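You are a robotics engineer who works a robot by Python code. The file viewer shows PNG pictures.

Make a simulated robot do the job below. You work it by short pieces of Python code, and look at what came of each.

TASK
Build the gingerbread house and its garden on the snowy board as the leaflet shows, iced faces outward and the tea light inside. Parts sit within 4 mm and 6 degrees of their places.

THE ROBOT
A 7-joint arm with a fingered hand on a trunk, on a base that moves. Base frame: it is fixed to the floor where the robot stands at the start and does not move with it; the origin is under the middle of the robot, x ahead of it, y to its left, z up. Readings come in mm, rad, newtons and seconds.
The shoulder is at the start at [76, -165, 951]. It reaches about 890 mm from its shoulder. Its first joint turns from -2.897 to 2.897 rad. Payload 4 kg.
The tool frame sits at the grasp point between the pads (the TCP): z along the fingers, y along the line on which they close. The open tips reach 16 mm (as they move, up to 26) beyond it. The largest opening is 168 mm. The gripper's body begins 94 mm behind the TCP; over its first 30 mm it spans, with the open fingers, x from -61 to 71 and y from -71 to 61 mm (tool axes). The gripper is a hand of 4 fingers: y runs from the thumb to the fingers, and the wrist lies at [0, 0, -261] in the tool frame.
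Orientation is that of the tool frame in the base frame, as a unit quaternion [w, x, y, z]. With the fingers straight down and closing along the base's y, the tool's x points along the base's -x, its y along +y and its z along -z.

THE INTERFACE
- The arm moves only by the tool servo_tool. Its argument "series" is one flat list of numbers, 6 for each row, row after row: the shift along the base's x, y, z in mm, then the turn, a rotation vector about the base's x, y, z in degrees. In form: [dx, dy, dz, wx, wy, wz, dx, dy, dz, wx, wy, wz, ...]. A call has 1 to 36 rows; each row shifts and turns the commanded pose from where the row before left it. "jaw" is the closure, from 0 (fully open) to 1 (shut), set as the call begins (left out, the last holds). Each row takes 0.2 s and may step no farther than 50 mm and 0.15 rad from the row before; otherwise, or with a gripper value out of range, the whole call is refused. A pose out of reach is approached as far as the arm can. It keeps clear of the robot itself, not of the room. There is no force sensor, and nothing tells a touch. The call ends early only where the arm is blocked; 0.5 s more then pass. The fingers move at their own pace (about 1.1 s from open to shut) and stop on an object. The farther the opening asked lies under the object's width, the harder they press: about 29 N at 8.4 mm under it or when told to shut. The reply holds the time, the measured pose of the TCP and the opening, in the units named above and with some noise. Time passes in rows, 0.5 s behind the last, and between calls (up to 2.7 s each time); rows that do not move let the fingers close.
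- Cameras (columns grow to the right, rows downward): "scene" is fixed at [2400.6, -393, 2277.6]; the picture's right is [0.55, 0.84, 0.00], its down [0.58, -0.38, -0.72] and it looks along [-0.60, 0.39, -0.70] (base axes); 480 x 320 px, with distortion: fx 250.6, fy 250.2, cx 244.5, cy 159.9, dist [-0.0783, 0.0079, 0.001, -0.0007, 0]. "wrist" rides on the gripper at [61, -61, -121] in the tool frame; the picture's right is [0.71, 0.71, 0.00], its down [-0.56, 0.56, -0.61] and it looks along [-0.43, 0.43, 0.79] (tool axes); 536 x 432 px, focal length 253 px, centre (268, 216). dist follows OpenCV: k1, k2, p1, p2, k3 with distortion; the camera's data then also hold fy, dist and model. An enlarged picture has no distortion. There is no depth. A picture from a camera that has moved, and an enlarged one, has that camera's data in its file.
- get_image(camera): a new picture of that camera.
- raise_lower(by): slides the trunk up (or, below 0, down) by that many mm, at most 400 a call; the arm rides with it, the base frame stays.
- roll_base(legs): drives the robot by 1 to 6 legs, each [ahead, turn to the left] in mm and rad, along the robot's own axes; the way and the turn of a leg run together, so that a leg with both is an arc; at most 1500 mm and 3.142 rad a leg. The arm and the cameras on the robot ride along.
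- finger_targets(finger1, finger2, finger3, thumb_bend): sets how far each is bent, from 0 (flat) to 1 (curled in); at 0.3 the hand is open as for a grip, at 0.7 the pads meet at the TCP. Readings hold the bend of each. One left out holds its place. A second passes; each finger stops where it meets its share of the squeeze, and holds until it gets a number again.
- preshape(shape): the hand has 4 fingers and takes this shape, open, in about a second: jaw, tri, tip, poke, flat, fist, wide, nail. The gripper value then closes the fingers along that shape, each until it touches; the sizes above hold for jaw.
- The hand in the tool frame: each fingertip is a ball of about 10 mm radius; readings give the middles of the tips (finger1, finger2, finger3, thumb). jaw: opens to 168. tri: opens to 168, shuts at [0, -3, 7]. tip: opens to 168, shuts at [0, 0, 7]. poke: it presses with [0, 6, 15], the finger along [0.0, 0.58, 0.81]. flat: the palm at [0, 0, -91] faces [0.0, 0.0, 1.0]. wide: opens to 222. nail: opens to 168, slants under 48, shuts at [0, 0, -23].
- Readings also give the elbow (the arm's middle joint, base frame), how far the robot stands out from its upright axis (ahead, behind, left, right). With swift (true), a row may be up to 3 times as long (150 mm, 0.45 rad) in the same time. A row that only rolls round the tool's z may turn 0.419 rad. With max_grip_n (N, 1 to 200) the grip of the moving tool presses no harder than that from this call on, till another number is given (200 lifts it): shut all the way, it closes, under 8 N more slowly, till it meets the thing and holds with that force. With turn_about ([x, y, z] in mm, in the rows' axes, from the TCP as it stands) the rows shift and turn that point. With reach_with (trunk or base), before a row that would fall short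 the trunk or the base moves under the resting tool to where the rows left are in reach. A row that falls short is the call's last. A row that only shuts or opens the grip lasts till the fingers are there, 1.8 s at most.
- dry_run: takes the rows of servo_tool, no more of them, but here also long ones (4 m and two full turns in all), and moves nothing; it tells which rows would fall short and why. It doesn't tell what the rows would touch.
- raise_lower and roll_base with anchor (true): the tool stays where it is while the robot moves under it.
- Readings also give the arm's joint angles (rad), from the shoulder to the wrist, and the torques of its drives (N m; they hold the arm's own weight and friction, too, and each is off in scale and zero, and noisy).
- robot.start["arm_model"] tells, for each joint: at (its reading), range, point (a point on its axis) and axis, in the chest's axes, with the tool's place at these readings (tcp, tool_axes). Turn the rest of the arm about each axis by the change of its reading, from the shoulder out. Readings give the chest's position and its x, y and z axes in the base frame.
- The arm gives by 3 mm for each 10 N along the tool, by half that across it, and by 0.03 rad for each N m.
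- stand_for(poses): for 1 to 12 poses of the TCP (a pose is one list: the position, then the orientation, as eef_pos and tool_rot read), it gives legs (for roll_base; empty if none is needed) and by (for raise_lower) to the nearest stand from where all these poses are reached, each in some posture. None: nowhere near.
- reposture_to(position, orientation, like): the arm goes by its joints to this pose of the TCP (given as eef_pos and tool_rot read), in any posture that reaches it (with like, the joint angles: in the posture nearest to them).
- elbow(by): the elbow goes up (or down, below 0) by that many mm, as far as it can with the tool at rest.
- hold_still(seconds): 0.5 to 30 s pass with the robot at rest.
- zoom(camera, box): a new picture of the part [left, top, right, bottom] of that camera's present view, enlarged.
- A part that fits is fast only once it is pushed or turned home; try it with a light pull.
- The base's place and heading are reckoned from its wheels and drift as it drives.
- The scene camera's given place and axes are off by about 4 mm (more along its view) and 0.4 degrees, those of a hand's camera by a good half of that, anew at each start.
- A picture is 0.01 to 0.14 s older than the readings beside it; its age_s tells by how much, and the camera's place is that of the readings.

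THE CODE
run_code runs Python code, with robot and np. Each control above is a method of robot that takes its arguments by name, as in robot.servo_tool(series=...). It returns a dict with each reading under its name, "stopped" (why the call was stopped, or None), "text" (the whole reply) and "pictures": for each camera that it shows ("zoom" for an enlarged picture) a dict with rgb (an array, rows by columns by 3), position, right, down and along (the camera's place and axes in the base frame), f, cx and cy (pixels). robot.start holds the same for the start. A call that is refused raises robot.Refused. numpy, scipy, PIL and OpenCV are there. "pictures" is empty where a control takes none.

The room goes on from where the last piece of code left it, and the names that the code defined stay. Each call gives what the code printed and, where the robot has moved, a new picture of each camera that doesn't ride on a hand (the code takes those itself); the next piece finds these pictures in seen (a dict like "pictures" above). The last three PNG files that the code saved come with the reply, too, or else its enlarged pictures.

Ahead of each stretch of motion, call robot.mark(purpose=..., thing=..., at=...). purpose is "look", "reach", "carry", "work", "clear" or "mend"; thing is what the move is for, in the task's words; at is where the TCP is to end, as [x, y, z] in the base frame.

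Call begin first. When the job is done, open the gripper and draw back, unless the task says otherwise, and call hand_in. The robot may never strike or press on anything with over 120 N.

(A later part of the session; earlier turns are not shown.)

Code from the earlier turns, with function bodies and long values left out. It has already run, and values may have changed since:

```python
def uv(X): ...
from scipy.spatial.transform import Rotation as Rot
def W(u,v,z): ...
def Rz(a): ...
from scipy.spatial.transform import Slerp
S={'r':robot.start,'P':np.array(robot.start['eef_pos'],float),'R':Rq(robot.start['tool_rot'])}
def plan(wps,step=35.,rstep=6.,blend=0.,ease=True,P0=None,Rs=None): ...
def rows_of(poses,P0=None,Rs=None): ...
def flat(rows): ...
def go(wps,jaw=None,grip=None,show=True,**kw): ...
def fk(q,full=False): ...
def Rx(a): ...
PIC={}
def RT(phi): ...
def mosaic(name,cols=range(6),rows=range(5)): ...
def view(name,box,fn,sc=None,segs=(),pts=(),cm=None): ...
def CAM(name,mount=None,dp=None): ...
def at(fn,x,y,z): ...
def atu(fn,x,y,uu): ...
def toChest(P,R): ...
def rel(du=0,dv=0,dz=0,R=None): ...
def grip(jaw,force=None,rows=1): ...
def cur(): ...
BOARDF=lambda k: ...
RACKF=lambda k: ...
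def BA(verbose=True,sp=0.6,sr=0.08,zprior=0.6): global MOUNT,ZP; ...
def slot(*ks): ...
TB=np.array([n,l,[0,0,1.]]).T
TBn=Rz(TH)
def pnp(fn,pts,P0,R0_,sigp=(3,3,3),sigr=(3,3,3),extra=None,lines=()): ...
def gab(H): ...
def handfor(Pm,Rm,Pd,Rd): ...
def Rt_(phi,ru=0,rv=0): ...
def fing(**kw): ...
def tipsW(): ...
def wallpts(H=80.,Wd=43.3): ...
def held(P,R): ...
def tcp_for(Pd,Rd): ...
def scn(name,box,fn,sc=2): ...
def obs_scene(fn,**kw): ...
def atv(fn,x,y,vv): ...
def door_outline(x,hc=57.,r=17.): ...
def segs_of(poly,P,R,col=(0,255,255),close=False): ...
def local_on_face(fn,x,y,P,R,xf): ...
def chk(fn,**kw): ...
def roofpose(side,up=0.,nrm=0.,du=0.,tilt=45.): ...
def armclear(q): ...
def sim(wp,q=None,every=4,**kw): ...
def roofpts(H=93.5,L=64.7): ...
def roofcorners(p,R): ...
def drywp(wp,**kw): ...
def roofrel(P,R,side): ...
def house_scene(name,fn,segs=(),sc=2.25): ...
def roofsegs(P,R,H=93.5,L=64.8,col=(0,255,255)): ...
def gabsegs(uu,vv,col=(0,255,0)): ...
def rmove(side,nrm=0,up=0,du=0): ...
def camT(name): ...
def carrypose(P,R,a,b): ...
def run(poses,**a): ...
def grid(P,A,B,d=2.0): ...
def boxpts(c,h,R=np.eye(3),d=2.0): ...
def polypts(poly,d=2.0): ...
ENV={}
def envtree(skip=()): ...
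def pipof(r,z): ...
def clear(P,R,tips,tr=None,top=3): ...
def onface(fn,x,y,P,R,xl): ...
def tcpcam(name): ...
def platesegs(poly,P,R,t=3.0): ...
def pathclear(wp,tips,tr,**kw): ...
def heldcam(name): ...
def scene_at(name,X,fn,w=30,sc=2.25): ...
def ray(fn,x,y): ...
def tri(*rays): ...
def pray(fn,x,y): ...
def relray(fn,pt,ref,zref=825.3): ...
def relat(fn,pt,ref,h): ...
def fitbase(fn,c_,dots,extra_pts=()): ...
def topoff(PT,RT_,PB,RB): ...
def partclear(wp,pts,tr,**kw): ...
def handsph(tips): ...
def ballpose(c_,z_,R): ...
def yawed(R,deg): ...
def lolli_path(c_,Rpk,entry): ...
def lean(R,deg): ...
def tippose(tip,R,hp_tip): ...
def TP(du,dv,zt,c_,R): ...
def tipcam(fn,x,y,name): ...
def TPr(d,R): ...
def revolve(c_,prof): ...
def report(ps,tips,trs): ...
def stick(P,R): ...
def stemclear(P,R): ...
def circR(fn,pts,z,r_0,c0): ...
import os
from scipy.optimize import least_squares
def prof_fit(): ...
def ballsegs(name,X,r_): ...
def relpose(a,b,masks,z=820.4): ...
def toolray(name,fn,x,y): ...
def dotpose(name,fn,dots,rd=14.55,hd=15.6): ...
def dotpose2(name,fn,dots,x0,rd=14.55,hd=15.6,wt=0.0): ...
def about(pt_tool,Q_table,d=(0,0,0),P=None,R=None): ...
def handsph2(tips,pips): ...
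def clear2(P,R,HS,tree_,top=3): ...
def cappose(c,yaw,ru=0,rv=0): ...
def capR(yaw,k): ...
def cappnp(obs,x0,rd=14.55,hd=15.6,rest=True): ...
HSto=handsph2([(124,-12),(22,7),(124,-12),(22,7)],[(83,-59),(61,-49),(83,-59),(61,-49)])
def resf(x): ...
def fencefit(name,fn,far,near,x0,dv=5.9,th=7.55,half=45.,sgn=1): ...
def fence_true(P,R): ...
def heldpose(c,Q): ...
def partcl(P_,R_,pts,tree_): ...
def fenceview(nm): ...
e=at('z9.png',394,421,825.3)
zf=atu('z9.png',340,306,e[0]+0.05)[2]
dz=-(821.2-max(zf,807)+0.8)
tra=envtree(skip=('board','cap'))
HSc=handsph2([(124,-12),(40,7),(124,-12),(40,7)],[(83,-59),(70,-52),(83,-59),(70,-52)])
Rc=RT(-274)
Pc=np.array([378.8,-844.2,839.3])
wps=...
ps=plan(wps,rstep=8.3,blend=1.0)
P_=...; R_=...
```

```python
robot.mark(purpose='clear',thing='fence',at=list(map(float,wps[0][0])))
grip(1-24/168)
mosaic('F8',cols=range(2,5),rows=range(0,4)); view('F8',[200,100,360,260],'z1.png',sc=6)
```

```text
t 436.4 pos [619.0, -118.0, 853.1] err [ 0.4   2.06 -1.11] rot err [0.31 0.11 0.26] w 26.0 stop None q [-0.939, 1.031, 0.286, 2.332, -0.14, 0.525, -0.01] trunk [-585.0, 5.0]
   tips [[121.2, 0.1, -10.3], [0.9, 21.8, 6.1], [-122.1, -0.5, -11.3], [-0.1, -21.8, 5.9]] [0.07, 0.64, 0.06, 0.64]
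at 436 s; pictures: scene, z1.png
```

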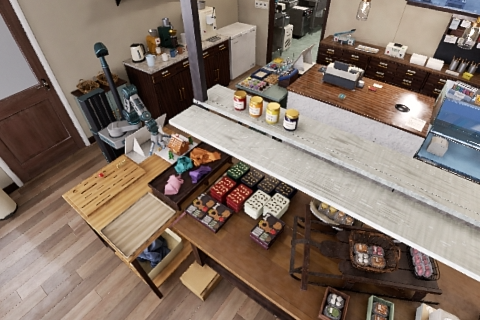

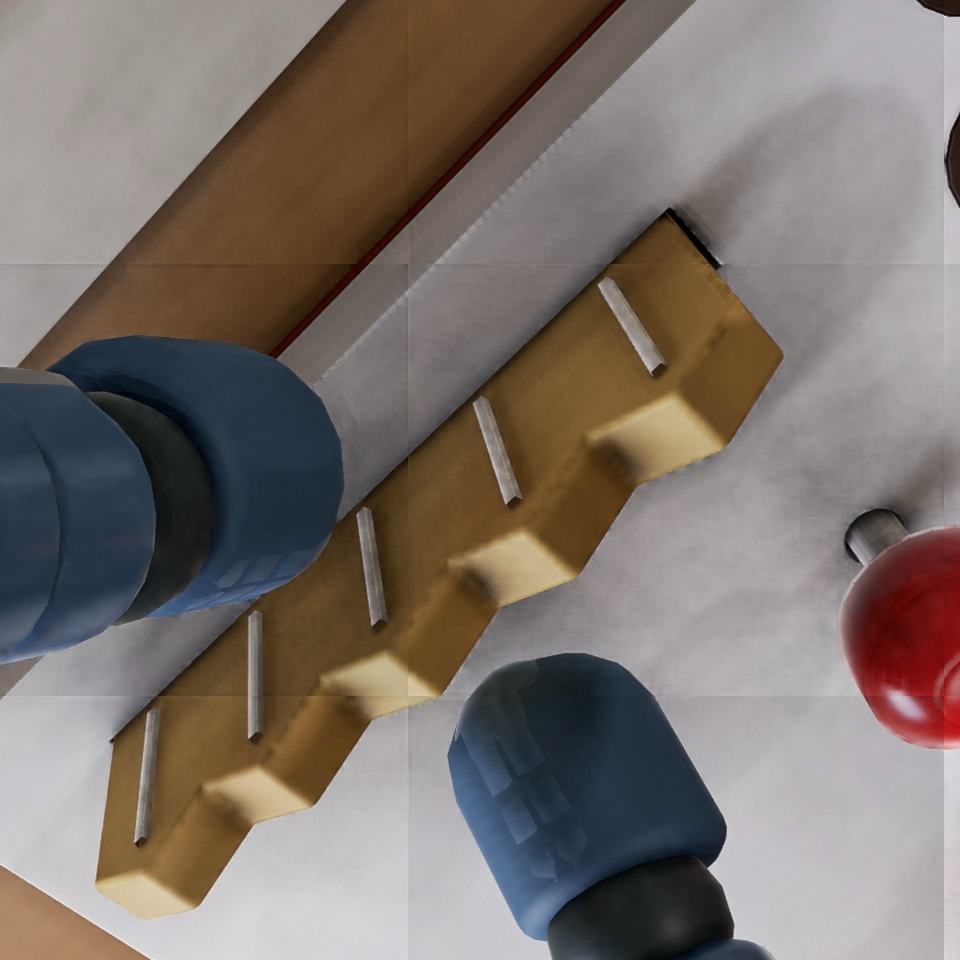

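```python
R_=S['R']; P_=uv(S['P'])
robot.mark(purpose='clear',thing='fence',at=list(map(float,W(552,-385,895))))
go([(TB@(P_+[0.5,-1,29]),R_,15),(W(552,-385,895),R_,30)],blend=0.6)
robot.mark(purpose='mend',thing='mushroom cap',at=list(map(float,TB@Pc)))
wps=[(W(592,-540,922),Rt_(-112,4,0),44),(W(585,-720,935),Rt_(-175,0,0),44),(W(470,-830,925),RT(-238),44),(TB@(Pc+[6,-1,58]),Rc,36),(TB@(Pc+[0,0,38]),Rc,18)]
ps=plan(wps,rstep=8.3,blend=1.0); print(len(ps),min(clear2(uv(P_),R_,HSc,tra,1)[0] for P_,R_ in ps))
run(ps,jaw=1-58/168,max_grip_n=8)
mosaic('G0',cols=range(1,5),rows=range(0,4))
view('G0',[0,0,536,432],'z1.png',sc=2)
view('G0',[218,120,318,220],'z2.png',sc=10)
print(tcpcam('G0'),cur(),uv(S['P']),S['r']['fingertips'])
```

```text
t 438.0 pos [654.0, -159.0, 895.0] err [ 0.17 -0.    0.  ] rot err [0.22 0.17 0.36] w 26.0 stop None q [-0.822, 1.049, 0.182, 2.274, -0.157, 0.703, -0.113] trunk [-585.0, 5.0]
27 (25.1, 'f4 dist 0.0', 'capdown')
t 443.8 pos [658.2, -647.3, 877.2] err [-0.44  2.37 -0.1 ] rot err [-0.28  0.2   0.18] w 59.7 stop None q [-0.143, 1.56, 0.49, 1.864, 0.007, 0.785, 1.796] trunk [-585.0, 5.0]
[ 378.1  -841.71  876.48] [ 379.12 -841.55  877.2 ] [ 378.67 -843.92  877.3 ] [[124.0, 0.5, -13.3], [0.2, 38.5, 6.3], [-124.3, 0.6, -12.0], [0.3, -39.3, 6.0]]
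at 444 s; pictures: scene, z1.png, z2.png
```

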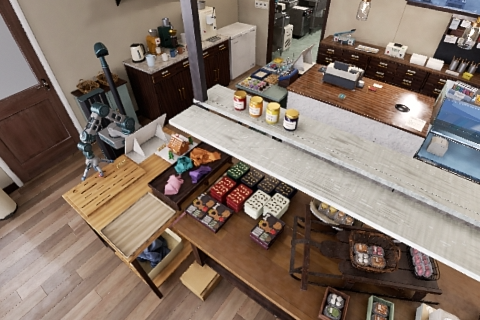

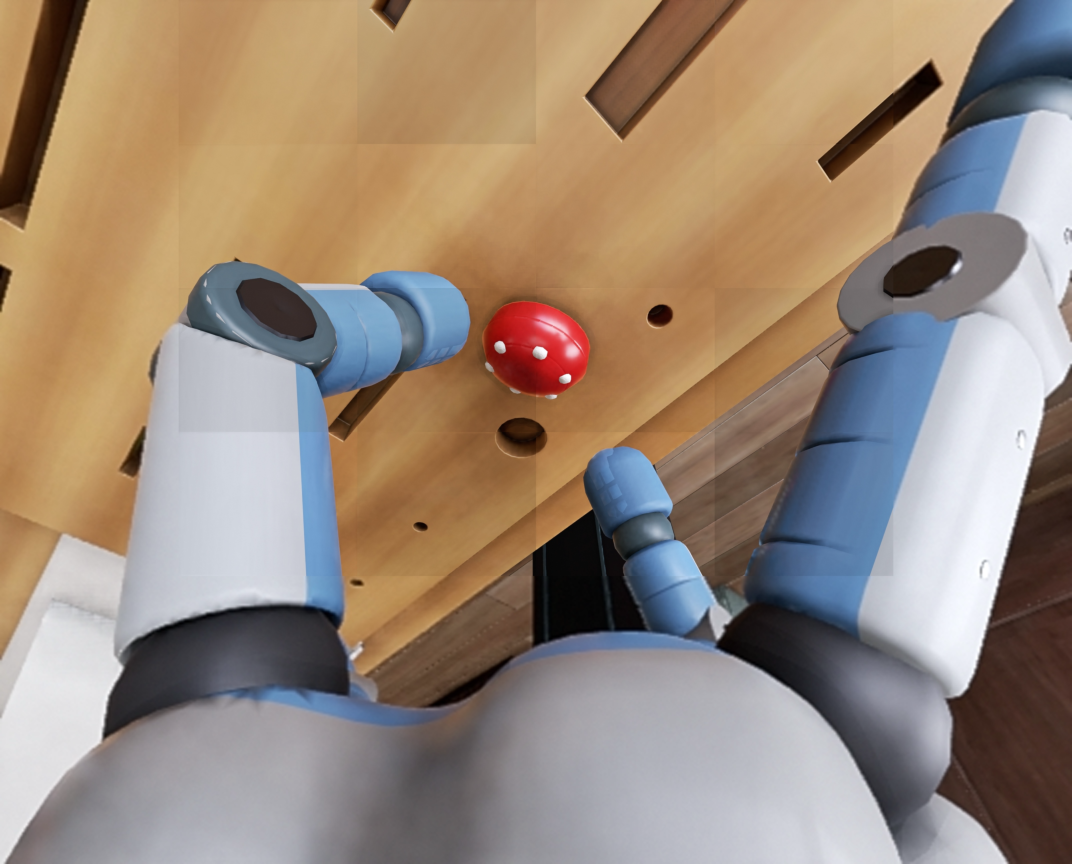

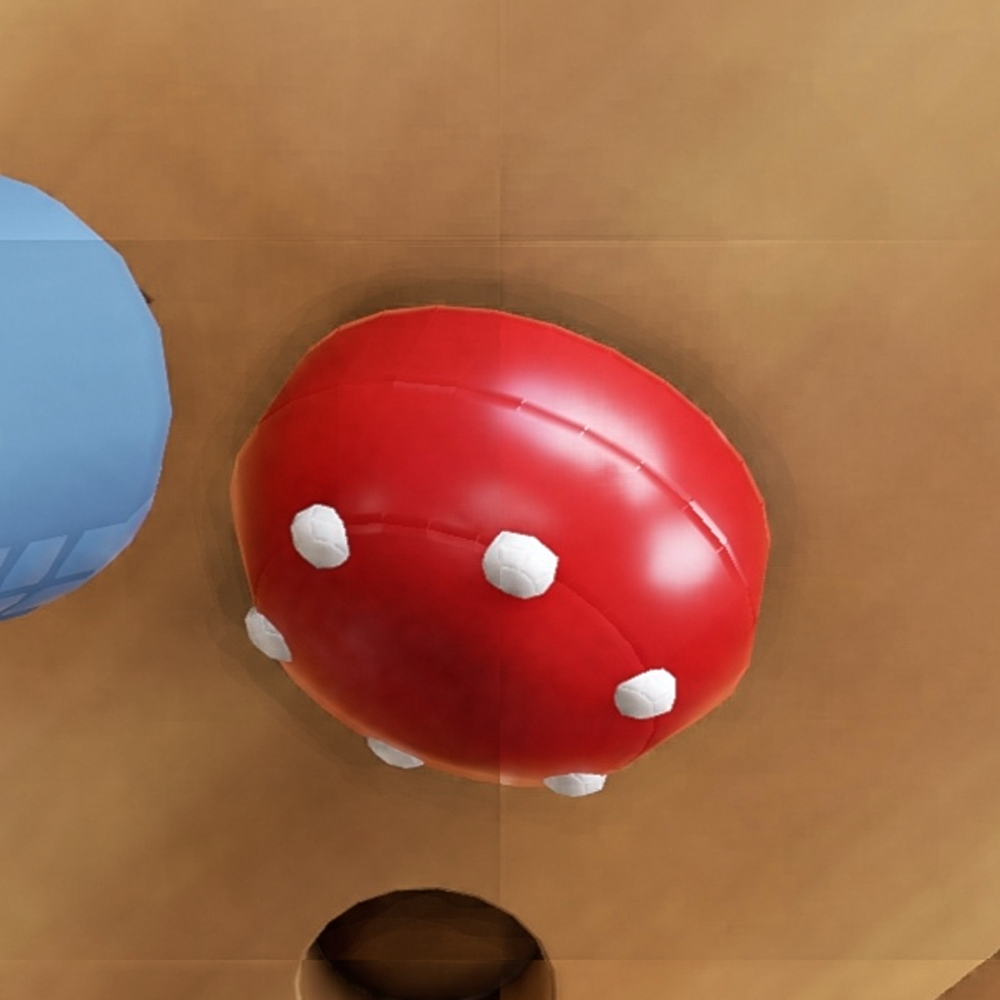

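```python
bot=[(300,360),(340,326),(400,309),(450,307),(520,318),(600,345),(660,378),(715,422),(750,470)]
s1=[(275,412),(330,386),(395,382),(455,390),(520,404),(585,430),(640,465),(695,505),(725,545),(745,585)]
s2=[(355,528),(400,526),(450,535),(580,590),(620,625),(655,740),(262,580)]
dts=[(320,536),(520,564),(646,693),None,None,(270,631)]
def capfit(name,fn,dts,bot,s1,s2,x0,free=False,rest=True,prof=(19,20,8,15,16,14.55,15.6),ids=None):
    c=CAM(name); o=uv(c['position']); D=lambda p:pray(fn,*p)[1]
    Db,D1,D2=[[D(p) for p in L] for L in (bot,s1,s2)]; Dd=[(i,D(p)) for i,p in enumerate(dts) if p is not None]
    def res(x):
        Q=Rot.from_rotvec([x[3],x[4],0],degrees=True).as_matrix(); ol=Q.T@(o-x[:3]); out=[]
        rb,r1,h1,r2,h2,rd,hd=prof
        if free: h1,h2,hd,rd=x[6:10]
        for Ds,r_,h_ in ((Db,rb,0),(D1,r1,h1),(D2,r2,h2)):
            for d in Ds:
                d=Q.T@d; X=ol+d*(h_-ol[2])/d[2]; out.append((np.hypot(*X[:2])-r_*0.995)*0.7)
        for i,d in Dd:
            d=Q.T@d; X=np.array([rd*np.cos(x[5]-i*np.pi/3),rd*np.sin(x[5]-i*np.pi/3),hd]); out+=list(np.cross(X-ol,d))
        if rest: out.append(0.3*(x[2]-19*np.sin(np.radians(np.hypot(x[3],x[4])))-820.4))
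        return out
    s=least_squares(res,list(x0)+([8,16,15.6,14.55] if free else [])); x=s.x; Q=Rot.from_rotvec([x[3],x[4],0],degrees=True).as_matrix()
    print('base',x[:3].round(2),'tilt',round(np.hypot(x[3],x[4]),1),'az',round(np.degrees(np.arctan2(Q[1,2],Q[0,2])),1),'spin',round(x[5],2),x[6:].round(2),'res',np.abs(s.fun).max().round(2)); return x[:6],Q
for fr in (False,True):
    xg,Qg=capfit('G0','z2.png',dts,bot,s1,s2,[378.7,-845.8,830.1,-30.7,2.2,-0.2],free=fr)
print('hole',at('z1.png',659,315,820.4), 'tcp',tcpcam('G0'))
```

```text
base [ 377.77 -845.14  830.01] tilt 29.6 az 93.8 spin -0.21 [] res 0.38
base [ 377.93 -845.41  830.2 ] tilt 30.7 az 94.7 spin -0.21 [ 7.77 15.63 15.7  14.42] res 0.27
hole [ 347.1  -878.67  820.4 ] tcp [ 378.1  -841.71  876.48]
at 444 s; pictures: none, as the robot has not moved
```

```python
Rc=RT(-266.5); Pc=np.array([378.3,-845.7,839.6])
robot.mark(purpose='reach',thing='mushroom cap',at=list(map(float,TB@Pc)))
go([(TB@(Pc+[0,0,10]),Rc,11),(TB@Pc,Rc,4.5)],jaw=1-48/168)
mosaic('G1',cols=range(2,4),rows=range(1,4))
view('G1',[208,140,328,260],'z2.png',sc=8.5)
print(tcpcam('G1'),cur(),uv(S['P']),S['r']['fingertips'],S['r']['joint torques'])
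```

```text
t 445.7 pos [659.5, -649.6, 840.4] err [0.78 1.65 0.8 ] rot err [-0.13  0.22  0.08] w 47.8 stop None q [-0.131, 1.548, 0.585, 1.871, 0.007, 0.686, 1.667] trunk [-585.0, 5.0]
[ 379.   -843.11  838.34] [ 379.5  -844.17  840.4 ] [ 378.17 -845.42  839.6 ] [[124.0, 0.5, -13.3], [0.4, 32.9, 5.4], [-124.3, 0.6, -12.0], [0.2, -32.7, 7.1]] [-0.68, 0.3, -14.05, -4.41, -0.13, -0.07, 0.04]
at 446 s; pictures: scene, z2.png
```

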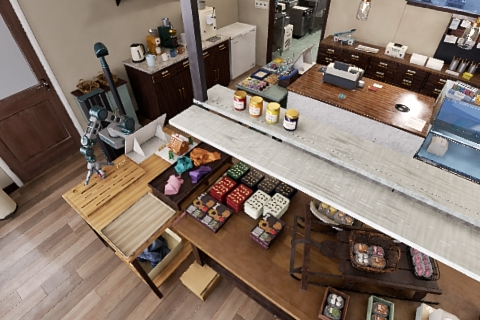

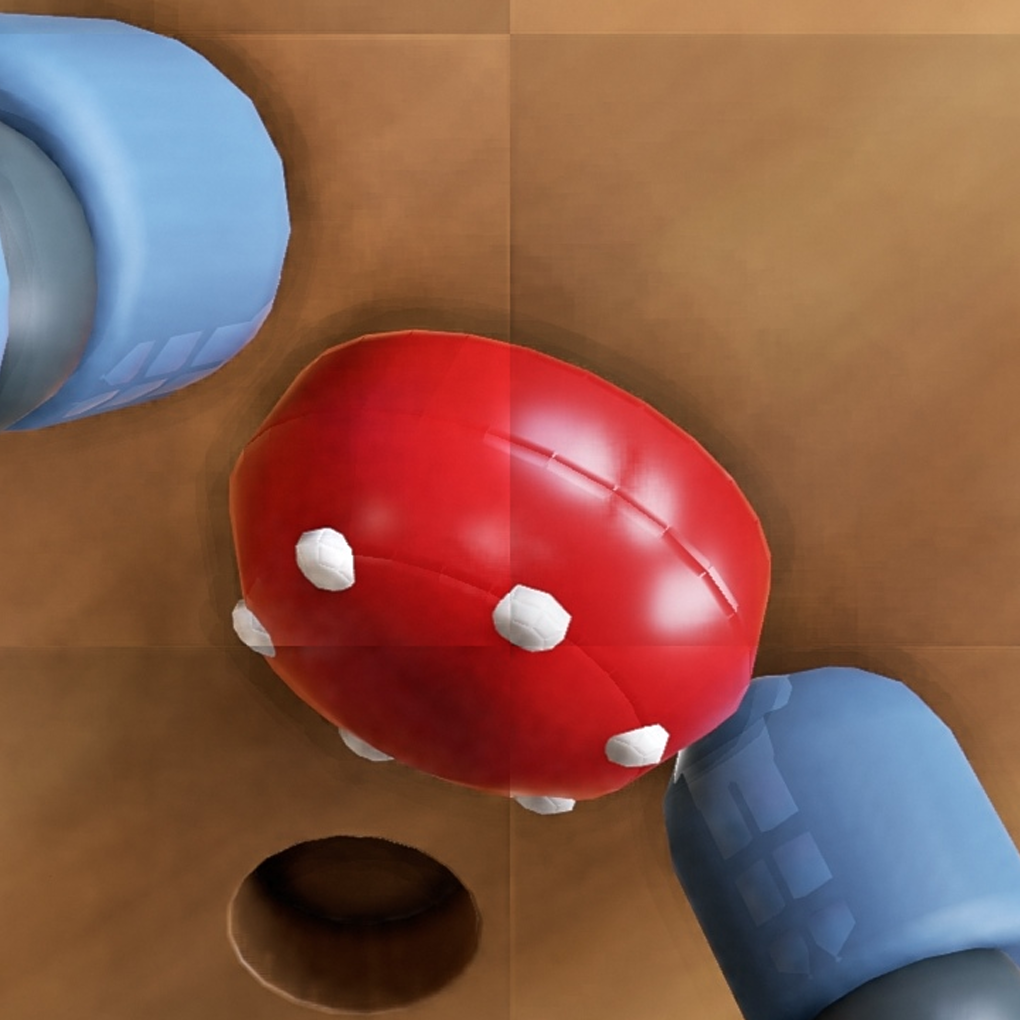

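```python
bot=[(300,372),(345,343),(410,330),(470,336),(530,352),(600,380),(660,415),(715,462),(752,510)]
s1=[(262,428),(320,410),(400,412),(490,436),(553,457),(615,489),(667,530),(708,572),(736,612)]
s2=[(365,557),(420,566),(480,592),(590,660),(630,700)]
dts=[(325,559),(531,618),(637,745),None,None,(255,626)]
x1,Q1=capfit('G1','z2.png',dts,bot,s1,s2,xg,prof=(19,20,7.8,15,15.7,14.5,15.65))
Rt=TBn.T@PIC['G1']['Rt']; tp=[tcpcam('G1')+Rt@t for t in ([0.4,33.2,6.5],[0.4,-32.4,6.5])]
ax=Q1[:,2]; e1=np.cross([0,0,1],ax); e1/=np.linalg.norm(e1); e2=np.cross(ax,e1)
print(np.round(tp,1)); print('tips in cap frame (along pinch, tangential(+ = toward high side?), h)',[np.round([(t-x1[:3])@e1,(t-x1[:3])@e2,(t-x1[:3])@ax],1) for t in tp],e1,e2)
```

```text
base [ 378.92 -845.39  830.53] tilt 30.3 az 93.6 spin -0.21 [] res 0.33
[[ 345.9 -845.6  832. ]
 [ 411.3 -841.5  831.7]]
tips in cap frame (along pinch, tangential(+ = toward high side?), h) [array([33. , -0.9,  2.2]), array([-32.6,  -1. ,   2. ])] [-1.   -0.06  0.  ] [ 0.05 -0.86  0.51]
at 446 s; pictures: none, as the robot has not moved
```

```python
grip(1.0,8,rows=4)
mosaic('G2',cols=range(2,4),rows=range(1,4))
view('G2',[208,140,328,260],'z2.png',sc=8.5)
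print(tcpcam('G2'),cur(),uv(S['P']),S['r']['joint torques'])
```

```text
t 447.7 pos [659.5, -649.7, 840.4] err [0.78 1.55 0.8 ] rot err [-0.13  0.22  0.08] w 35.4 stop None q [-0.131, 1.548, 0.585, 1.871, 0.007, 0.686, 1.667] trunk [-585.0, 5.0]
   tips [[101.7, -0.3, 2.8], [0.3, 27.1, 7.0], [-108.0, -0.3, -0.3], [-0.1, -25.4, 6.3]] [0.24, 0.62, 0.18, 0.62]
[ 379.   -843.11  838.44] [ 379.46 -844.26  840.4 ] [ 378.17 -845.42  839.6 ] [-0.4, -0.14, -13.87, -4.8, -0.06, -0.01, 0.06]
at 448 s; pictures: scene, z2.png
```

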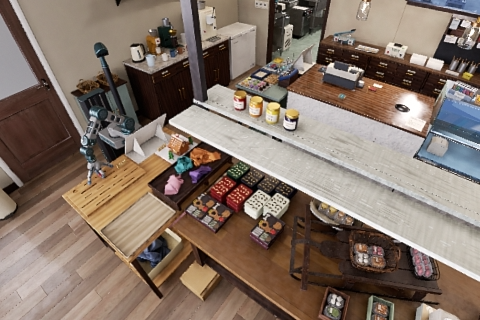

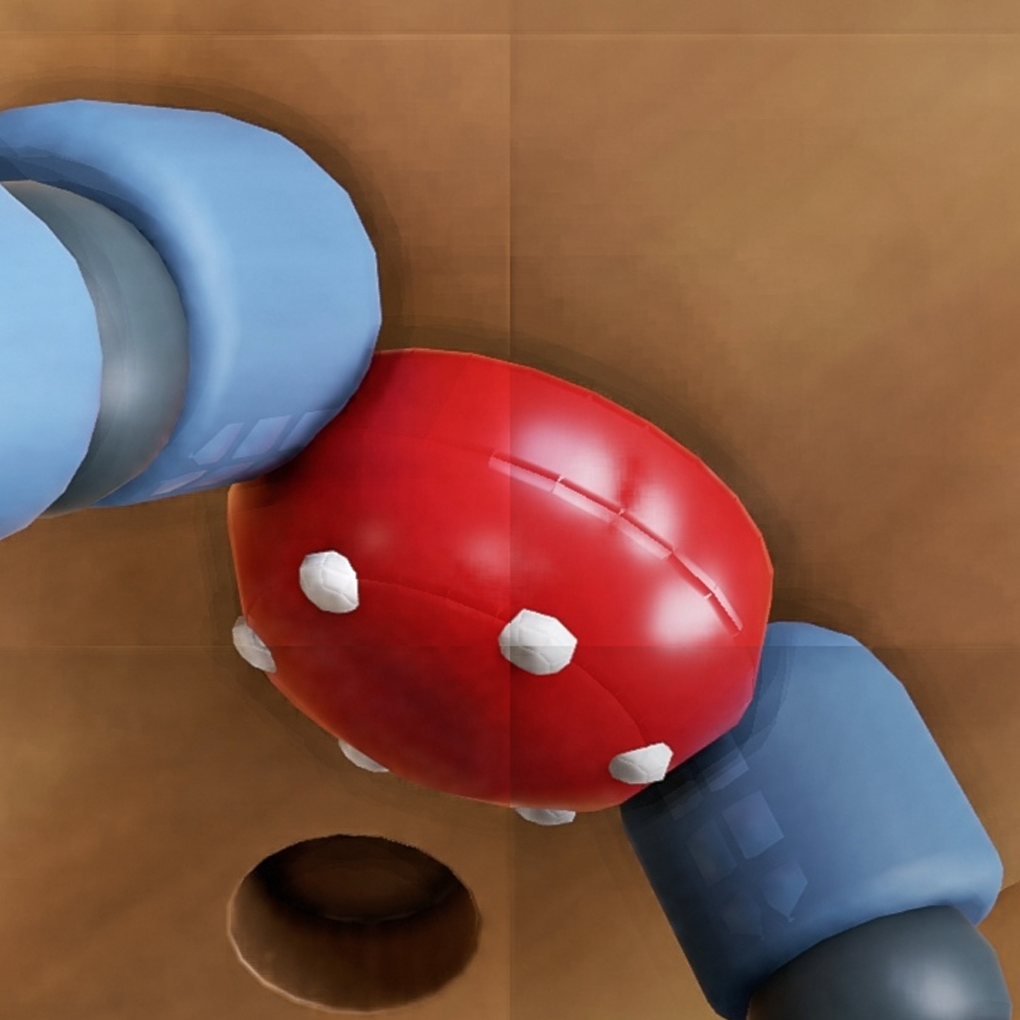

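```python
bot=[(385,350),(410,348),(470,353),(530,369),(600,398),(660,433),(715,478),(755,525)]
s1=[(492,456),(557,480),(620,512),(672,552),(712,593),(740,630)]
s2=[(370,580),(425,590),(485,615),(595,682),(635,722)]
dts=[(329,581),(537,642),(641,763),None,None,(255,644)]
x2,Q2=capfit('G2','z2.png',dts,bot,s1,s2,x1,prof=(19,20,7.8,15,15.7,14.5,15.65),rest=False)
def tipscap(name,x_,Q_,tips):
    Rt=TBn.T@PIC[name]['Rt']; tp=[tcpcam(name)+Rt@np.array(t) for t in tips]
    ax=Q_[:,2]; e1=Rt[:,1]-ax*(Rt[:,1]@ax); e1/=np.linalg.norm(e1); e2=np.cross(ax,e1)
    print('tips in cap frame',[np.round([(t-x_[:3])@e1,(t-x_[:3])@e2,(t-x_[:3])@ax],1) for t in tp])
tipscap('G2',x2,Q2,([0.4,27.2,6.5],[0.4,-25.3,6.5]))
```

```text
base [ 378.81 -845.26  832.23] tilt 30.6 az 95.6 spin -0.23 [] res 0.27
tips in cap frame [array([26.9, -1.6,  1.2]), array([-25.6,  -1.6,   0.1])]
at 448 s; pictures: none, as the robot has not moved
```

```python
robot.mark(purpose='carry',thing='mushroom cap',at=list(map(float,W(591.7,-143.6,853))))
run([rel(0,0,z) for z in (0.7,1.8,3,4.2,5.4,6.6,7.8,9)],max_grip_n=6)
mosaic('G3',cols=range(2,4),rows=range(1,4))
view('G3',[208,140,328,260],'z2.png',sc=8.5)
print(tcpcam('G3'),cur(),uv(S['P']),S['r']['fingertips'],S['r']['joint torques'])
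```

```text
t 449.7 pos [658.6, -650.5, 848.3] err [-0.12  0.75 -0.3 ] rot err [-0.13  0.22  0.08] w 34.2 stop None q [-0.129, 1.548, 0.562, 1.871, 0.007, 0.71, 1.667] trunk [-585.0, 5.0]
[ 378.66 -842.34  847.74] [ 378.33 -844.68  848.3 ] [ 378.17 -845.42  848.6 ] [[97.2, -0.4, 4.5], [0.3, 27.1, 7.0], [-96.7, 0.3, 5.0], [-0.1, -25.7, 7.3]] [-0.2, -0.17, -13.92, -4.78, -0.05, 0.05, 0.08]
at 450 s; pictures: scene, z2.png
```

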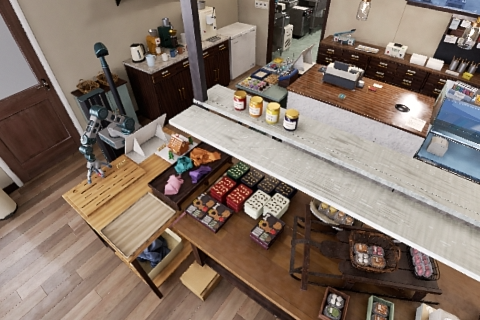

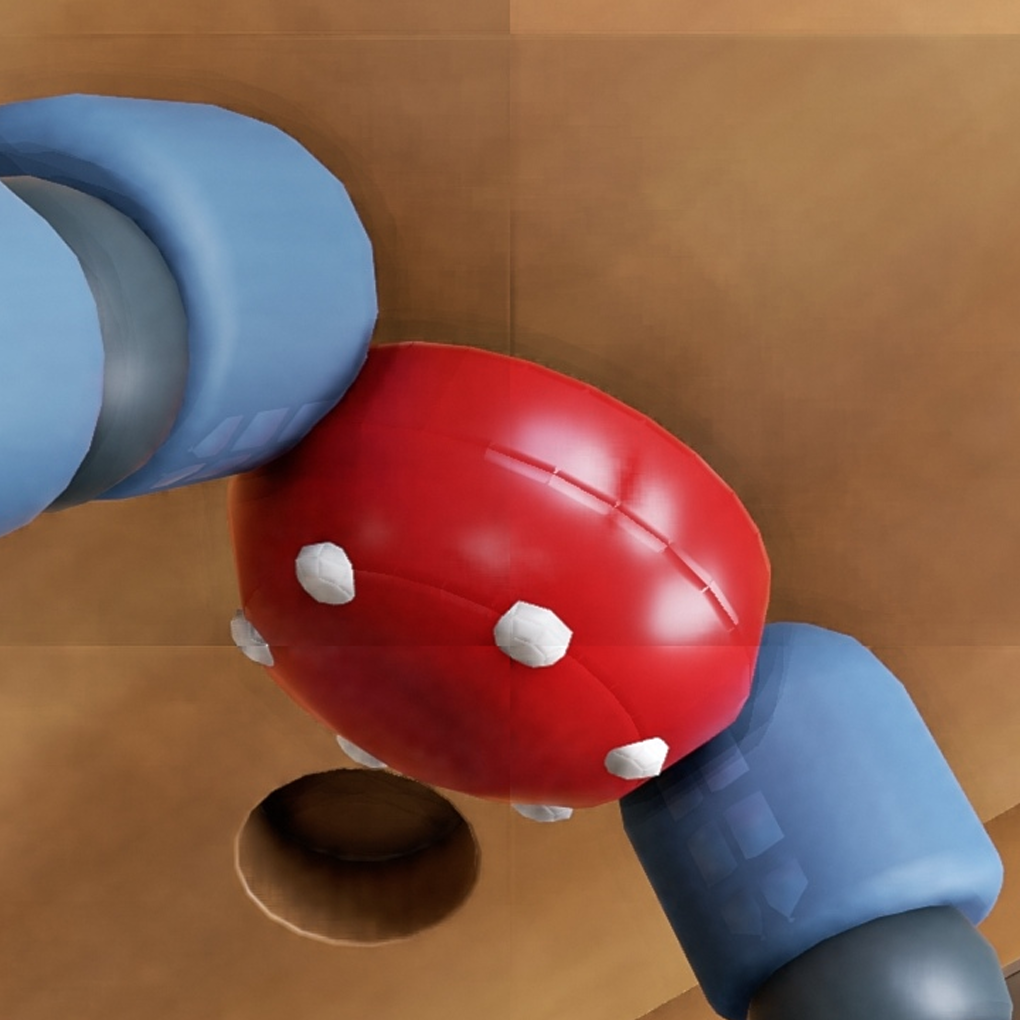

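```python
bot3=[(385,344),(412,342),(470,346),(530,362),(600,393),(660,428),(715,474),(752,520)]
s13=[(488,452),(554,475),(617,507),(668,547),(708,588),(737,626)]
s23=[(365,571),(420,581),(480,606),(590,675),(630,715)]
dts3=[(325,573),(533,634),(637,757),None,None,(252,637)]
PROF=(19,20,7.8,15,15.7,14.5,15.65)
x3,Q3=capfit('G3','z2.png',dts3,bot3,s13,s23,x2+[0,0,9,0,0,0],prof=PROF,rest=False)
tipscap('G3',x3,Q3,([0.4,27.2,6.8],[0.4,-25.6,7.0]))
Rt=TBn.T@PIC['G3']['Rt']; S['hp']=Rt.T@(x3[:3]-tcpcam('G3')); S['hR']=Rt.T@Q3; print(S['hp'],S['hR'][:,2])
del ENV['capdown']; trb=envtree(skip=('cap','stem')); 
ENV['table']=grid(np.array([480,-160,805.]),np.array([300,0,0.]),np.array([0,75,0.]),3.); trb=envtree(skip=('cap','stem'))
HSk=handsph2([(97,5),(26.5,7),(97,5),(26.5,7)],[(76,-54),(63,-49.5),(76,-54),(63,-49.5)])
HSko=handsph2([(124,-12),(34,7),(124,-12),(34,7)],[(83,-59),(67,-51),(83,-59),(67,-51)])
for yaw in (165,170,175,180,185,190,200):
    P_,R_=heldpose([591.7,-143.6,845.5],Rz(yaw)); Rt_t=TBn.T@R_
    print(yaw,P_.round(1),Rt_t[:,2].round(2),clear2(P_,R_,HSk,trb,4),clear2(P_,R_,HSko,trb,2))
```

```text
base [ 378.77 -844.29  841.09] tilt 30.8 az 94.9 spin -0.22 [] res 0.24
tips in cap frame [array([27.2, -1.4,  1.1]), array([-25.6,  -1.5,   0.1])]
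[ 1.95 -0.01  6.66] [-0.51  0.02 -0.86]
165 [ 591.9 -141.9  852.2] [-0.09 -0.5  -0.86] [(6.9, 'f2 dist 1.0', 'baseL'), (10.5, 'f4 dist 0.0', 'board'), (11.3, 'f1 dist 0.1', 'table'), (11.4, 'f2 dist 0.0', 'board')] [(3.8, 'f2 dist 1.0', 'baseL'), (10.4, 'f4 dist 0.0', 'board')]
170 [ 591.8 -141.9  852.2] [-0.04 -0.51 -0.86] [(10.2, 'f2 dist 1.0', 'baseL'), (10.5, 'f4 dist 0.0', 'board'), (11.4, 'f2 dist 0.0', 'board'), (12.5, 'f1 dist 0.1', 'table')] [(7.5, 'f2 dist 1.0', 'baseL'), (10.4, 'f4 dist 0.0', 'board')]
175 [ 591.6 -141.9  852.2] [ 0.   -0.51 -0.86] [(10.5, 'f4 dist 0.0', 'board'), (11.3, 'f2 dist 0.0', 'board'), (13.0, 'f1 dist 0.1', 'table'), (14.5, 'f2 dist 0.9', 'baseL')] [(10.4, 'f4 dist 0.0', 'board'), (11.5, 'f2 dist 0.0', 'board')]
180 [ 591.5 -141.9  852.2] [ 0.05 -0.51 -0.86] [(9.8, 'f3 dist 0.3', 'roof1'), (10.5, 'f4 dist 0.0', 'board'), (11.3, 'f2 dist 0.0', 'board'), (12.8, 'f1 dist 0.1', 'table')] [(8.7, 'f3 dist 0.2', 'roof1'), (10.4, 'f4 dist 0.0', 'board')]
185 [ 591.3 -141.9  852.2] [ 0.09 -0.5  -0.86] [(3.9, 'f3 dist 0.3', 'roof1'), (10.5, 'f4 dist 0.0', 'board'), (11.3, 'f2 dist 0.0', 'board'), (11.9, 'f3 dist 0.0', 'gables')] [(1.1, 'f3 dist 0.2', 'roof1'), (10.4, 'f4 dist 0.0', 'board')]
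190 [ 591.2 -141.9  852.2] [ 0.14 -0.49 -0.86] [(-2.0, 'f3 dist 0.3', 'roof1'), (3.7, 'f3 dist 0.1', 'gables'), (10.5, 'f4 dist 0.0', 'board'), (10.7, 'f1 dist 0.1', 'table')] [(-6.3, 'f3 dist 0.2', 'roof1'), (1.6, 'f3 dist 0.0', 'gables')]
200 [ 590.9 -142.1  852.2] [ 0.22 -0.46 -0.86] [(-11.2, 'f3 dist 0.4', 'roof1'), (-9.4, 'f3 dist 0.1', 'gables'), (6.2, 'f1 dist 0.1', 'table'), (10.5, 'f4 dist 0.0', 'board')] [(-11.1, 'f3 dist 0.3', 'roof1'), (-9.2, 'f3 dist 0.1', 'gables')]
at 450 s; pictures: none, as the robot has not moved
```

```python
YW=174
Pf,Rf=heldpose([591.7,-143.6,845.5],Rz(YW)); R_now=S['R']
def yl(yaw,k):
    Ra_=Rz(yaw)@R_now; Rb_=Rz(yaw-YW)@Rf
    return Slerp([0,1],Rot.from_matrix([Ra_,Rb_]))(k).as_matrix()
P0_=uv(S['P'])
wps=[(TB@(P0_+[4,0,45]),yl(4,0),14),(W(470,-825,925),yl(42,0),36),(W(580,-720,935),yl(98,0),42),(W(590,-560,945),yl(155,0.05),42),(W(572,-400,975),yl(YW,0.3),42),(W(572,-260,990),yl(YW,0.65),40),(TB@(Pf+[-6,-8,115]),Rf,36),(TB@(Pf+[-1,0,60]),Rf,24),(TB@(Pf+[0,0,28]),Rf,14)]
ps=plan(wps,rstep=7.5,blend=1.5); print(len(ps))
trc=envtree(skip=('cap',)); cpts=revolve((0,0),[(0,-9),(4,-9),(4,0),(19,0),(20,8),(15,16),(0,20.5)])[::7]
for P_,R_ in ps: print(uv(P_).round(),clear2(uv(P_),R_,HSk,trc,2),partcl(uv(P_),R_,cpts,trc))
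q_=sim(wps,rstep=7.5,blend=1.5)
```

```text
42
[ 378. -845.  851.] [(42.1, 'f3 dist 0.1', 'fence2'), (119.9, 'f4 dist 0.3', 'fence2')] (118.5, 'fence2')
[ 379. -845.  858.] [(42.4, 'f3 dist 0.1', 'fence2'), (119.8, 'f4 dist 0.2', 'fence2')] (118.3, 'fence2')
[ 380. -845.  869.] [(43.7, 'f3 dist 0.1', 'fence2'), (119.7, 'f4 dist 0.1', 'fence2')] (118.0, 'fence2')
[ 383. -845.  882.] [(46.4, 'f3 dist 0.0', 'fence2'), (119.5, 'f4 dist 0.1', 'fence2')] (117.6, 'fence2')
[ 391. -843.  892.] [(49.0, 'f3 dist 0.0', 'fence2'), (117.9, 'f4 dist 0.1', 'fence2')] (116.3, 'fence2')
[ 404. -840.  901.] [(51.2, 'f3 dist 0.0', 'fence2'), (115.5, 'f4 dist 0.1', 'fence2')] (114.4, 'fence2')
[ 420. -836.  907.] [(52.8, 'f3 dist 0.0', 'fence2'), (113.5, 'f4 dist 0.1', 'fence2')] (112.5, 'fence2')
[ 437. -832.  913.] [(55.8, 'f3 dist 0.0', 'fence2'), (114.0, 'f4 dist 0.1', 'fence2')] (112.6, 'fence2')
[ 454. -827.  919.] [(59.5, 'f3 dist 0.0', 'fence2'), (116.0, 'f4 dist 0.1', 'fence2')] (114.2, 'fence2')
[ 470. -820.  923.] [(62.2, 'f3 dist 0.0', 'fence2'), (117.4, 'f4 dist 0.1', 'fence2')] (115.2, 'fence2')
[ 486. -809.  926.] [(63.4, 'f3 dist 0.0', 'fence2'), (118.3, 'f4 dist 0.1', 'fence2')] (115.3, 'fence2')
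[ 500. -796.  928.] [(63.2, 'f3 dist 0.0', 'fence2'), (119.1, 'f4 dist 0.0', 'fence2')] (115.2, 'fence2')
[ 515. -782.  929.] [(63.4, 'f3 dist 0.0', 'fence2'), (122.3, 'f4 dist 0.0', 'fence2')] (117.5, 'fence2')
[ 530. -768.  930.] [(65.5, 'f3 dist 0.0', 'fence2'), (128.1, 'f4 dist 0.0', 'fence2')] (122.7, 'fence2')
[ 544. -754.  932.] [(69.9, 'f3 dist 0.0', 'fence2'), (136.1, 'f4 dist 0.0', 'fence2')] (130.4, 'fence2')
[ 559. -740.  933.] [(76.6, 'f3 dist 0.0', 'fence2'), (145.7, 'f4 dist 0.0', 'fence2')] (140.2, 'fence2')
[ 570. -724.  934.] [(83.8, 'f3 dist 0.0', 'fence2'), (139.8, 'f4 prox', 'leaflet')] (149.2, 'fence2')
[ 578. -707.  936.] [(90.1, 'f3 dist 0.0', 'fence2'), (129.7, 'f4 prox', 'leaflet')] (156.2, 'fence2')
[ 582. -688.  937.] [(95.5, 'f3 dist 0.0', 'fence2'), (117.3, 'f4 prox', 'leaflet')] (160.2, 'fence2')
[ 583. -667.  938.] [(100.8, 'f3 dist 0.0', 'fence2'), (104.0, 'f4 prox', 'leaflet')] (161.9, 'fence2')
[ 584. -646.  940.] [(92.9, 'f4 prox', 'leaflet'), (99.7, 'body', 'leaflet')] (163.8, 'fence2')
[ 586. -625.  941.] [(84.4, 'f4 prox', 'leaflet'), (91.2, 'body', 'leaflet')] (162.4, 'leaflet')
[ 587. -604.  942.] [(79.1, 'f4 prox', 'leaflet'), (85.5, 'body', 'leaflet')] (157.4, 'leaflet')
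[ 588. -583.  944.] [(76.3, 'f4 prox', 'leaflet'), (82.9, 'body', 'leaflet')] (151.2, 'leaflet')
[ 588. -556.  947.] [(72.7, 'f4 prox', 'leaflet'), (76.2, 'cam', 'leaflet')] (137.6, 'leaflet')
[ 585. -523.  952.] [(65.9, 'cam', 'leaflet'), (67.4, 'f4 prox', 'leaflet')] (125.5, 'leaflet')
[ 581. -484.  959.] [(55.6, 'cam', 'leaflet'), (60.4, 'f4 prox', 'leaflet')] (118.5, 'leaflet')
[ 577. -444.  967.] [(46.2, 'cam', 'leaflet'), (51.5, 'f1 dist 0.0', 'roof-1')] (116.0, 'fenceR')
[ 574. -404.  973.] [(35.3, 'f1 dist 0.0', 'roof-1'), (40.0, 'cam', 'leaflet')] (104.0, 'roof-1')
[ 572. -364.  979.] [(28.0, 'f1 dist 0.1', 'roof-1'), (29.6, 'f1 dist 0.2', 'ridge')] (81.6, 'roof-1')
[ 572. -324.  983.] [(29.4, 'f1 dist 0.1', 'roof1'), (30.1, 'f1 dist 0.4', 'ridge')] (59.4, 'roof-1')
[ 573. -286.  985.] [(18.6, 'f2 dist 0.2', 'ridge'), (35.4, 'cam', 'leaflet')] (32.7, 'ridge')
[ 574. -249.  984.] [(1.1, 'f2 dist 0.2', 'ridge'), (35.7, 'cam', 'leaflet')] (22.8, 'ridge')
[ 578. -213.  980.] [(18.5, 'f2 dist 0.1', 'ridge'), (50.9, 'f4 prox', 'leaflet')] (28.8, 'ridge')
[ 582. -182.  971.] [(35.7, 'f2 dist 0.0', 'roof1'), (42.1, 'f3 dist 0.1', 'ridge')] (42.1, 'roof1')
[ 585. -160.  957.] [(32.0, 'f3 dist 0.1', 'ridge'), (40.8, 'f2 dist 0.0', 'roof1')] (45.6, 'roof1')
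[ 588. -147.  939.] [(25.0, 'f3 dist 0.0', 'ridge'), (36.8, 'f2 dist 0.0', 'roof1')] (41.2, 'roof1')
[ 590. -144.  920.] [(23.9, 'f3 dist 0.0', 'roof1'), (24.0, 'f3 dist 0.1', 'ridge')] (30.4, 'roof1')
[ 591. -142.  902.] [(17.9, 'f2 dist 0.0', 'gables'), (18.8, 'f3 dist 0.1', 'roof1')] (23.9, 'roof1')
[ 591. -142.  890.] [(16.1, 'f2 dist 0.1', 'gables'), (17.4, 'f3 dist 0.1', 'roof1')] (23.1, 'roof1')
[ 591. -142.  883.] [(16.6, 'f2 dist 0.1', 'gables'), (17.1, 'f3 dist 0.2', 'roof1')] (21.9, 'stem')
[ 591. -142.  880.] [(17.1, 'f3 dist 0.2', 'roof1'), (17.3, 'f2 dist 0.1', 'gables')] (19.0, 'stem')
0 [ 378.42 -845.4   851.45] [-0.13  1.55  0.56  1.87 -0.    0.71  1.66] 0.0 leaflet 148
4 [ 390.99 -843.    892.48] [-0.14  1.53  0.47  1.85 -0.    0.83  1.57] 0.0 leaflet 148
8 [ 454.15 -827.38  919.02] [-0.18  1.4   0.44  1.78 -0.    0.92  1.25] 0.0 leaflet 149
12 [ 514.98 -781.64  929.1 ] [-0.26  1.3   0.42  1.78 -0.    0.95  0.91] 0.0 leaflet 152
16 [ 570.21 -724.45  934.4 ] [-0.34  1.19  0.4   1.77  0.    0.96  0.59] 0.0 leaflet 154
20 [ 584.42 -645.92  939.62] [-0.46  1.15  0.31  1.89  0.02  0.94  0.22] 0.0 leaflet 145
24 [ 587.51 -555.58  947.09] [-0.61  1.08  0.21  2.01  0.06  0.92 -0.1 ] 0.0 leaflet 127
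28 [ 573.94 -403.62  973.08] [-0.92  0.88  0.12  2.04  0.3   0.97 -0.11] 0.0 leaflet 113
32 [ 574.48 -248.65  984.45] [-1.07  0.44  0.43  1.65  0.83  1.17 -0.07] 0.0 leaflet 113
34 [ 581.71 -181.72  971.26] [-0.85 -0.06  0.81  1.18  1.47  1.29 -0.44] 3.5 leaflet 119
35 [ 585.12 -159.86  957.47] [-0.88 -0.07  0.88  1.11  1.47  1.27 -0.42] 12.2 leaflet 122
36 [ 587.84 -147.11  939.38] [-0.88 -0.07  0.96  1.04  1.47  1.27 -0.4 ] 15.1 leaflet 129
37 [ 589.52 -143.58  919.52] [-0.87 -0.09  1.01  1.01  1.42  1.27 -0.35] 12.7 leaflet 132
38 [ 590.64 -142.2   901.86] [-0.87 -0.09  1.05  0.99  1.37  1.27 -0.29] 10.0 leaflet 121
39 [ 591.17 -141.82  889.92] [-0.86 -0.1   1.08  0.98  1.34  1.27 -0.26] 8.1 leaflet 113
40 [ 591.38 -141.82  883.08] [-0.86 -0.1   1.1   0.97  1.32  1.27 -0.24] 7.0 leaflet 109
41 [ 591.47 -141.82  880.22] [-0.86 -0.1   1.11  0.97  1.32  1.27 -0.24] 6.6 leaflet 107
end [ 591.47 -141.82  880.22] [-0.86 -0.1   1.11  0.97  1.32  1.27 -0.24] 6.6 107
at 450 s; pictures: none, as the robot has not moved
```

```python
wps=[(TB@(P0_+[4,0,45]),yl(4,0),14),(W(470,-825,925),yl(42,0),36),(W(580,-720,935),yl(98,0),42),(W(590,-560,950),yl(155,0.03),42),(W(570,-400,995),yl(YW,0.15),42),(W(566,-255,1025),yl(YW,0.4),40),(TB@(Pf+[-10,-8,135]),yl(YW,0.8),36),(TB@(Pf+[-2,0,65]),Rf,24),(TB@(Pf+[0,0,28]),Rf,14)]
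ps=plan(wps,rstep=7.5,blend=1.5); print(len(ps),min(clear2(uv(P_),R_,HSk,trc,1)[0] for P_,R_ in ps))
sub=ps[1::2]+[ps[-1],(TB@Pf,Rf)]
print(robot.dry_run(series=flat(rows_of(sub)))['text'][:900])
import math
def quat(R): q=Rot.from_matrix(R).as_quat(); return [float(q[3]),float(q[0]),float(q[1]),float(q[2])]
print(robot.stand_for(poses=[list(map(float,TB@Pf))+quat(Rf)])['text'][:400])
```

```text
43 (16.2, 'f2 dist 0.1', 'gables')
would fall short: row 18, 19, 20, 21, 22, 23 (row 18: joint 5 at its end (1 is at the shoulder); short by 16.0 mm and 0.035 rad; another posture of the arm reaches the last pose; with reach_with the robot looks for a place from which the rows are in reach)
fingertips at the last pose, as now bent (base frame): [[577.0, 160.0, 799.0], [630.0, 89.0, 847.0], [631.0, 2.0, 898.0], [580.0, 71.0, 846.0]]
legs: [[0.0, -1.571], [-75.0, 0.0], [0.0, 1.571]]
by: 0.0
at 450 s; pictures: scene
```

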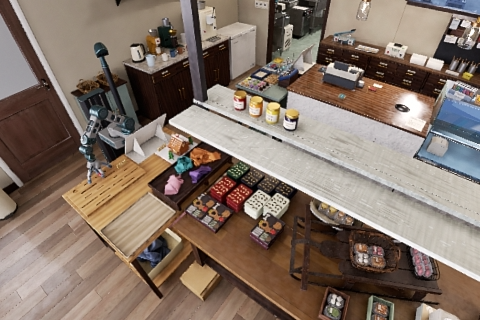

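```python
LIM=np.array(robot.start['arm_model']['range'])
def ikj1(P,R,j1,q0s):
    pc,Rc_=toChest(P,R); out=[]
    for qs in q0s:
        def f(x):
            p,Rr=fk(np.r_[j1,x])[:2]; return np.r_[p-pc,300*Rot.from_matrix(Rr@Rc_.T).as_rotvec()]
        s=least_squares(f,np.clip(qs,LIM[1:,0]+1e-3,LIM[1:,1]-1e-3),bounds=(LIM[1:,0],LIM[1:,1]))
        if np.linalg.norm(s.fun)<0.5 and not any(np.abs(s.x-o[1:]).max()<0.05 for o in out): out.append(np.r_[j1,s.x])
    return out
seeds=[[0,0.8,1.2,1.0,1.2,-0.3],[0.3,0.6,1.6,0.6,1.0,0],[-0.3,1.2,0.8,1.2,1.4,-0.5],[0,1.4,0.4,-1,1.5,1]]
for ru in (0,4,8):
    P_,R_=heldpose([591.7,-143.6,850],Rx(ru)@Rz(YW)); print('cap tilt',ru)
    for j1 in np.arange(-1.6,0.41,0.25):
        for q_ in ikj1(TB@P_,R_,j1,seeds): print('  ',q_.round(2),round(armclear(q_)))
```

```text
cap tilt 0
   [-0.6  -0.14  1.37  0.54 -1.44  1.95  2.3 ] 51
   [-0.35 -0.48  1.39  0.46 -1.2   1.94  2.13] 43
cap tilt 4
   [-1.35  0.86  1.52  0.16 -1.28  1.99  1.84] 16
   [-1.1   0.27  1.06  1.09  0.97  1.2   0.  ] 107
   [-0.85 -0.05  0.99  1.22  0.84  1.2   0.21] 110
   [-0.6  -0.39  1.01  1.18  0.86  1.25  0.26] 103
   [-0.35 -0.45  1.36  0.5  -1.4   1.89  2.29] 50
   [-0.1  -0.79  1.43  0.33 -0.99  1.91  1.96] 35
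cap tilt 8
   [-1.35  0.63  1.09  0.99  0.91  1.2  -0.06] 103
   [-1.35  0.9   1.47  0.24 -1.43  1.93  1.96] 26
   [-1.1   0.33  0.93  1.28  0.69  1.13  0.23] 115
   [-0.85 -0.    0.88  1.37  0.61  1.13  0.38] 117
   [-0.6  -0.34  0.89  1.36  0.6   1.17  0.47] 114
   [-0.35 -0.67  0.96  1.21  0.66  1.25  0.48] 104
   [-0.1  -0.75  1.39  0.4  -1.22  1.84  2.15] 43
at 450 s; pictures: none, as the robot has not moved
```

```python
def capwps(YW,ru):
    Pf,Rf=heldpose([591.7,-143.6,845.5],Rx(ru)@Rz(YW))
    def yl(yaw,k):
        Ra_=Rz(yaw)@R_now; Rb_=Rz(yaw-YW)@Rf
        return Slerp([0,1],Rot.from_matrix([Ra_,Rb_]))(k).as_matrix()
    return Pf,Rf,[(TB@(P0_+[4,0,45]),yl(4,0),14),(W(470,-825,925),yl(42,0),36),(W(580,-720,935),yl(98,0),42),(W(590,-560,950),yl(155,0.03),42),(W(570,-400,995),yl(YW,0.15),42),(W(566,-255,1025),yl(YW,0.35),40),(TB@(Pf+[-10,-8,135]),yl(YW,0.65),36),(TB@(Pf+[-2,0,65]),yl(YW,0.92),24),(TB@(Pf+[0,0,28]),Rf,14)]
for YW in (168,174,179):
    for ru in (3,5,7):
        Pf,Rf,wps=capwps(YW,ru); ps=plan(wps,rstep=7.5,blend=1.5); sub=ps[1::2]+[ps[-1],(TB@Pf,Rf)]
        t=robot.dry_run(series=flat(rows_of(sub)))['text'].split('\n')[0][:110]
        q_=ikj1(TB@Pf,Rf,-0.85,seeds[:2]); print(YW,ru,t,[q.round(2) for q in q_][:1],clear2(Pf,Rf,HSk,trb,3))
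```

```text
168 3 would fall short: row 19, 20, 21, 22 (row 19: the arm can't take that pose from this posture; short by 11.0 mm [array([-0.85, -0.06,  1.14,  0.98,  1.11,  1.31,  0.02])] [(8.2, 'f2 dist 1.0', 'baseL'), (10.6, 'f4 dist 0.0', 'board'), (11.1, 'f2 dist 0.0', 'board')]
168 5 every row is in reach [array([-0.85, -0.02,  1.01,  1.18,  0.8 ,  1.25,  0.29])] [(7.9, 'f2 dist 1.0', 'baseL'), (10.7, 'f4 dist 0.0', 'board'), (10.9, 'f2 dist 0.0', 'board')]
168 7 every row is in reach [array([-0.85,  0.01,  0.95,  1.27,  0.66,  1.21,  0.4 ])] [(7.8, 'f2 dist 1.0', 'baseL'), (10.7, 'f2 dist 0.0', 'board'), (10.7, 'f4 dist 0.0', 'board')]
174 3 every row is in reach [array([-0.85, -0.06,  1.03,  1.18,  0.9 ,  1.21,  0.16])] [(10.5, 'f4 dist 0.0', 'board'), (11.2, 'f2 dist 0.0', 'board'), (12.8, 'f2 dist 1.0', 'baseL')]
174 5 every row is in reach [array([-0.85, -0.04,  0.96,  1.27,  0.75,  1.17,  0.28])] [(10.4, 'f4 dist 0.0', 'board'), (11.1, 'f2 dist 0.0', 'board'), (12.2, 'f2 dist 1.0', 'baseL')]
174 7 every row is in reach [array([-0.85, -0.01,  0.91,  1.35,  0.65,  1.14,  0.36])] [(10.4, 'f4 dist 0.0', 'board'), (11.0, 'f2 dist 0.0', 'board'), (11.7, 'f2 dist 1.0', 'baseL')]
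179 3 every row is in reach [array([-0.85, -0.08,  0.98,  1.27,  0.83,  1.14,  0.17])] [(10.3, 'f4 dist 0.0', 'board'), (11.2, 'f3 dist 0.4', 'roof1'), (11.3, 'f2 dist 0.0', 'board')]
179 5 every row is in reach [array([-0.85, -0.05,  0.92,  1.35,  0.72,  1.11,  0.25])] [(10.2, 'f4 dist 0.0', 'board'), (11.3, 'f2 dist 0.0', 'board'), (11.3, 'f3 dist 0.5', 'roof1')]
179 7 every row is in reach [array([-0.85, -0.03,  0.88,  1.41,  0.64,  1.07,  0.32])] [(10.1, 'f4 dist 0.0', 'board'), (11.3, 'f2 dist 0.0', 'board'), (11.6, 'f3 dist 0.6', 'roof1')]
at 450 s; pictures: scene
```

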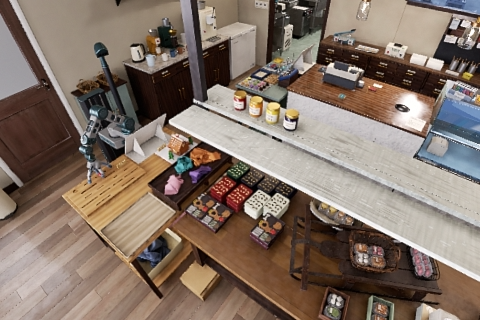

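```python
go([rel(2,0,32)+(7,)])
mosaic('G4',cols=range(2,4),rows=range(1,4))
view('G4',[208,140,328,260],'z2.png',sc=8.5)
print(tcpcam('G4'),cur(),uv(S['P']),S['r']['fingertips'])
```

```text
t 451.5 pos [661.5, -649.4, 881.0] err [0.92 1.12 0.4 ] rot err [-0.13  0.22  0.08] w 34.2 stop None q [-0.124, 1.536, 0.485, 1.859, 0.007, 0.798, 1.674] trunk [-585.0, 5.0]
[ 381.79 -843.66  879.74] [ 381.44 -844.7   881.  ] [ 380.17 -845.42  880.6 ] [[97.2, -0.4, 4.5], [0.3, 27.1, 7.0], [-96.7, 0.3, 5.0], [-0.1, -25.7, 7.3]]
at 451 s; pictures: scene, z2.png
```

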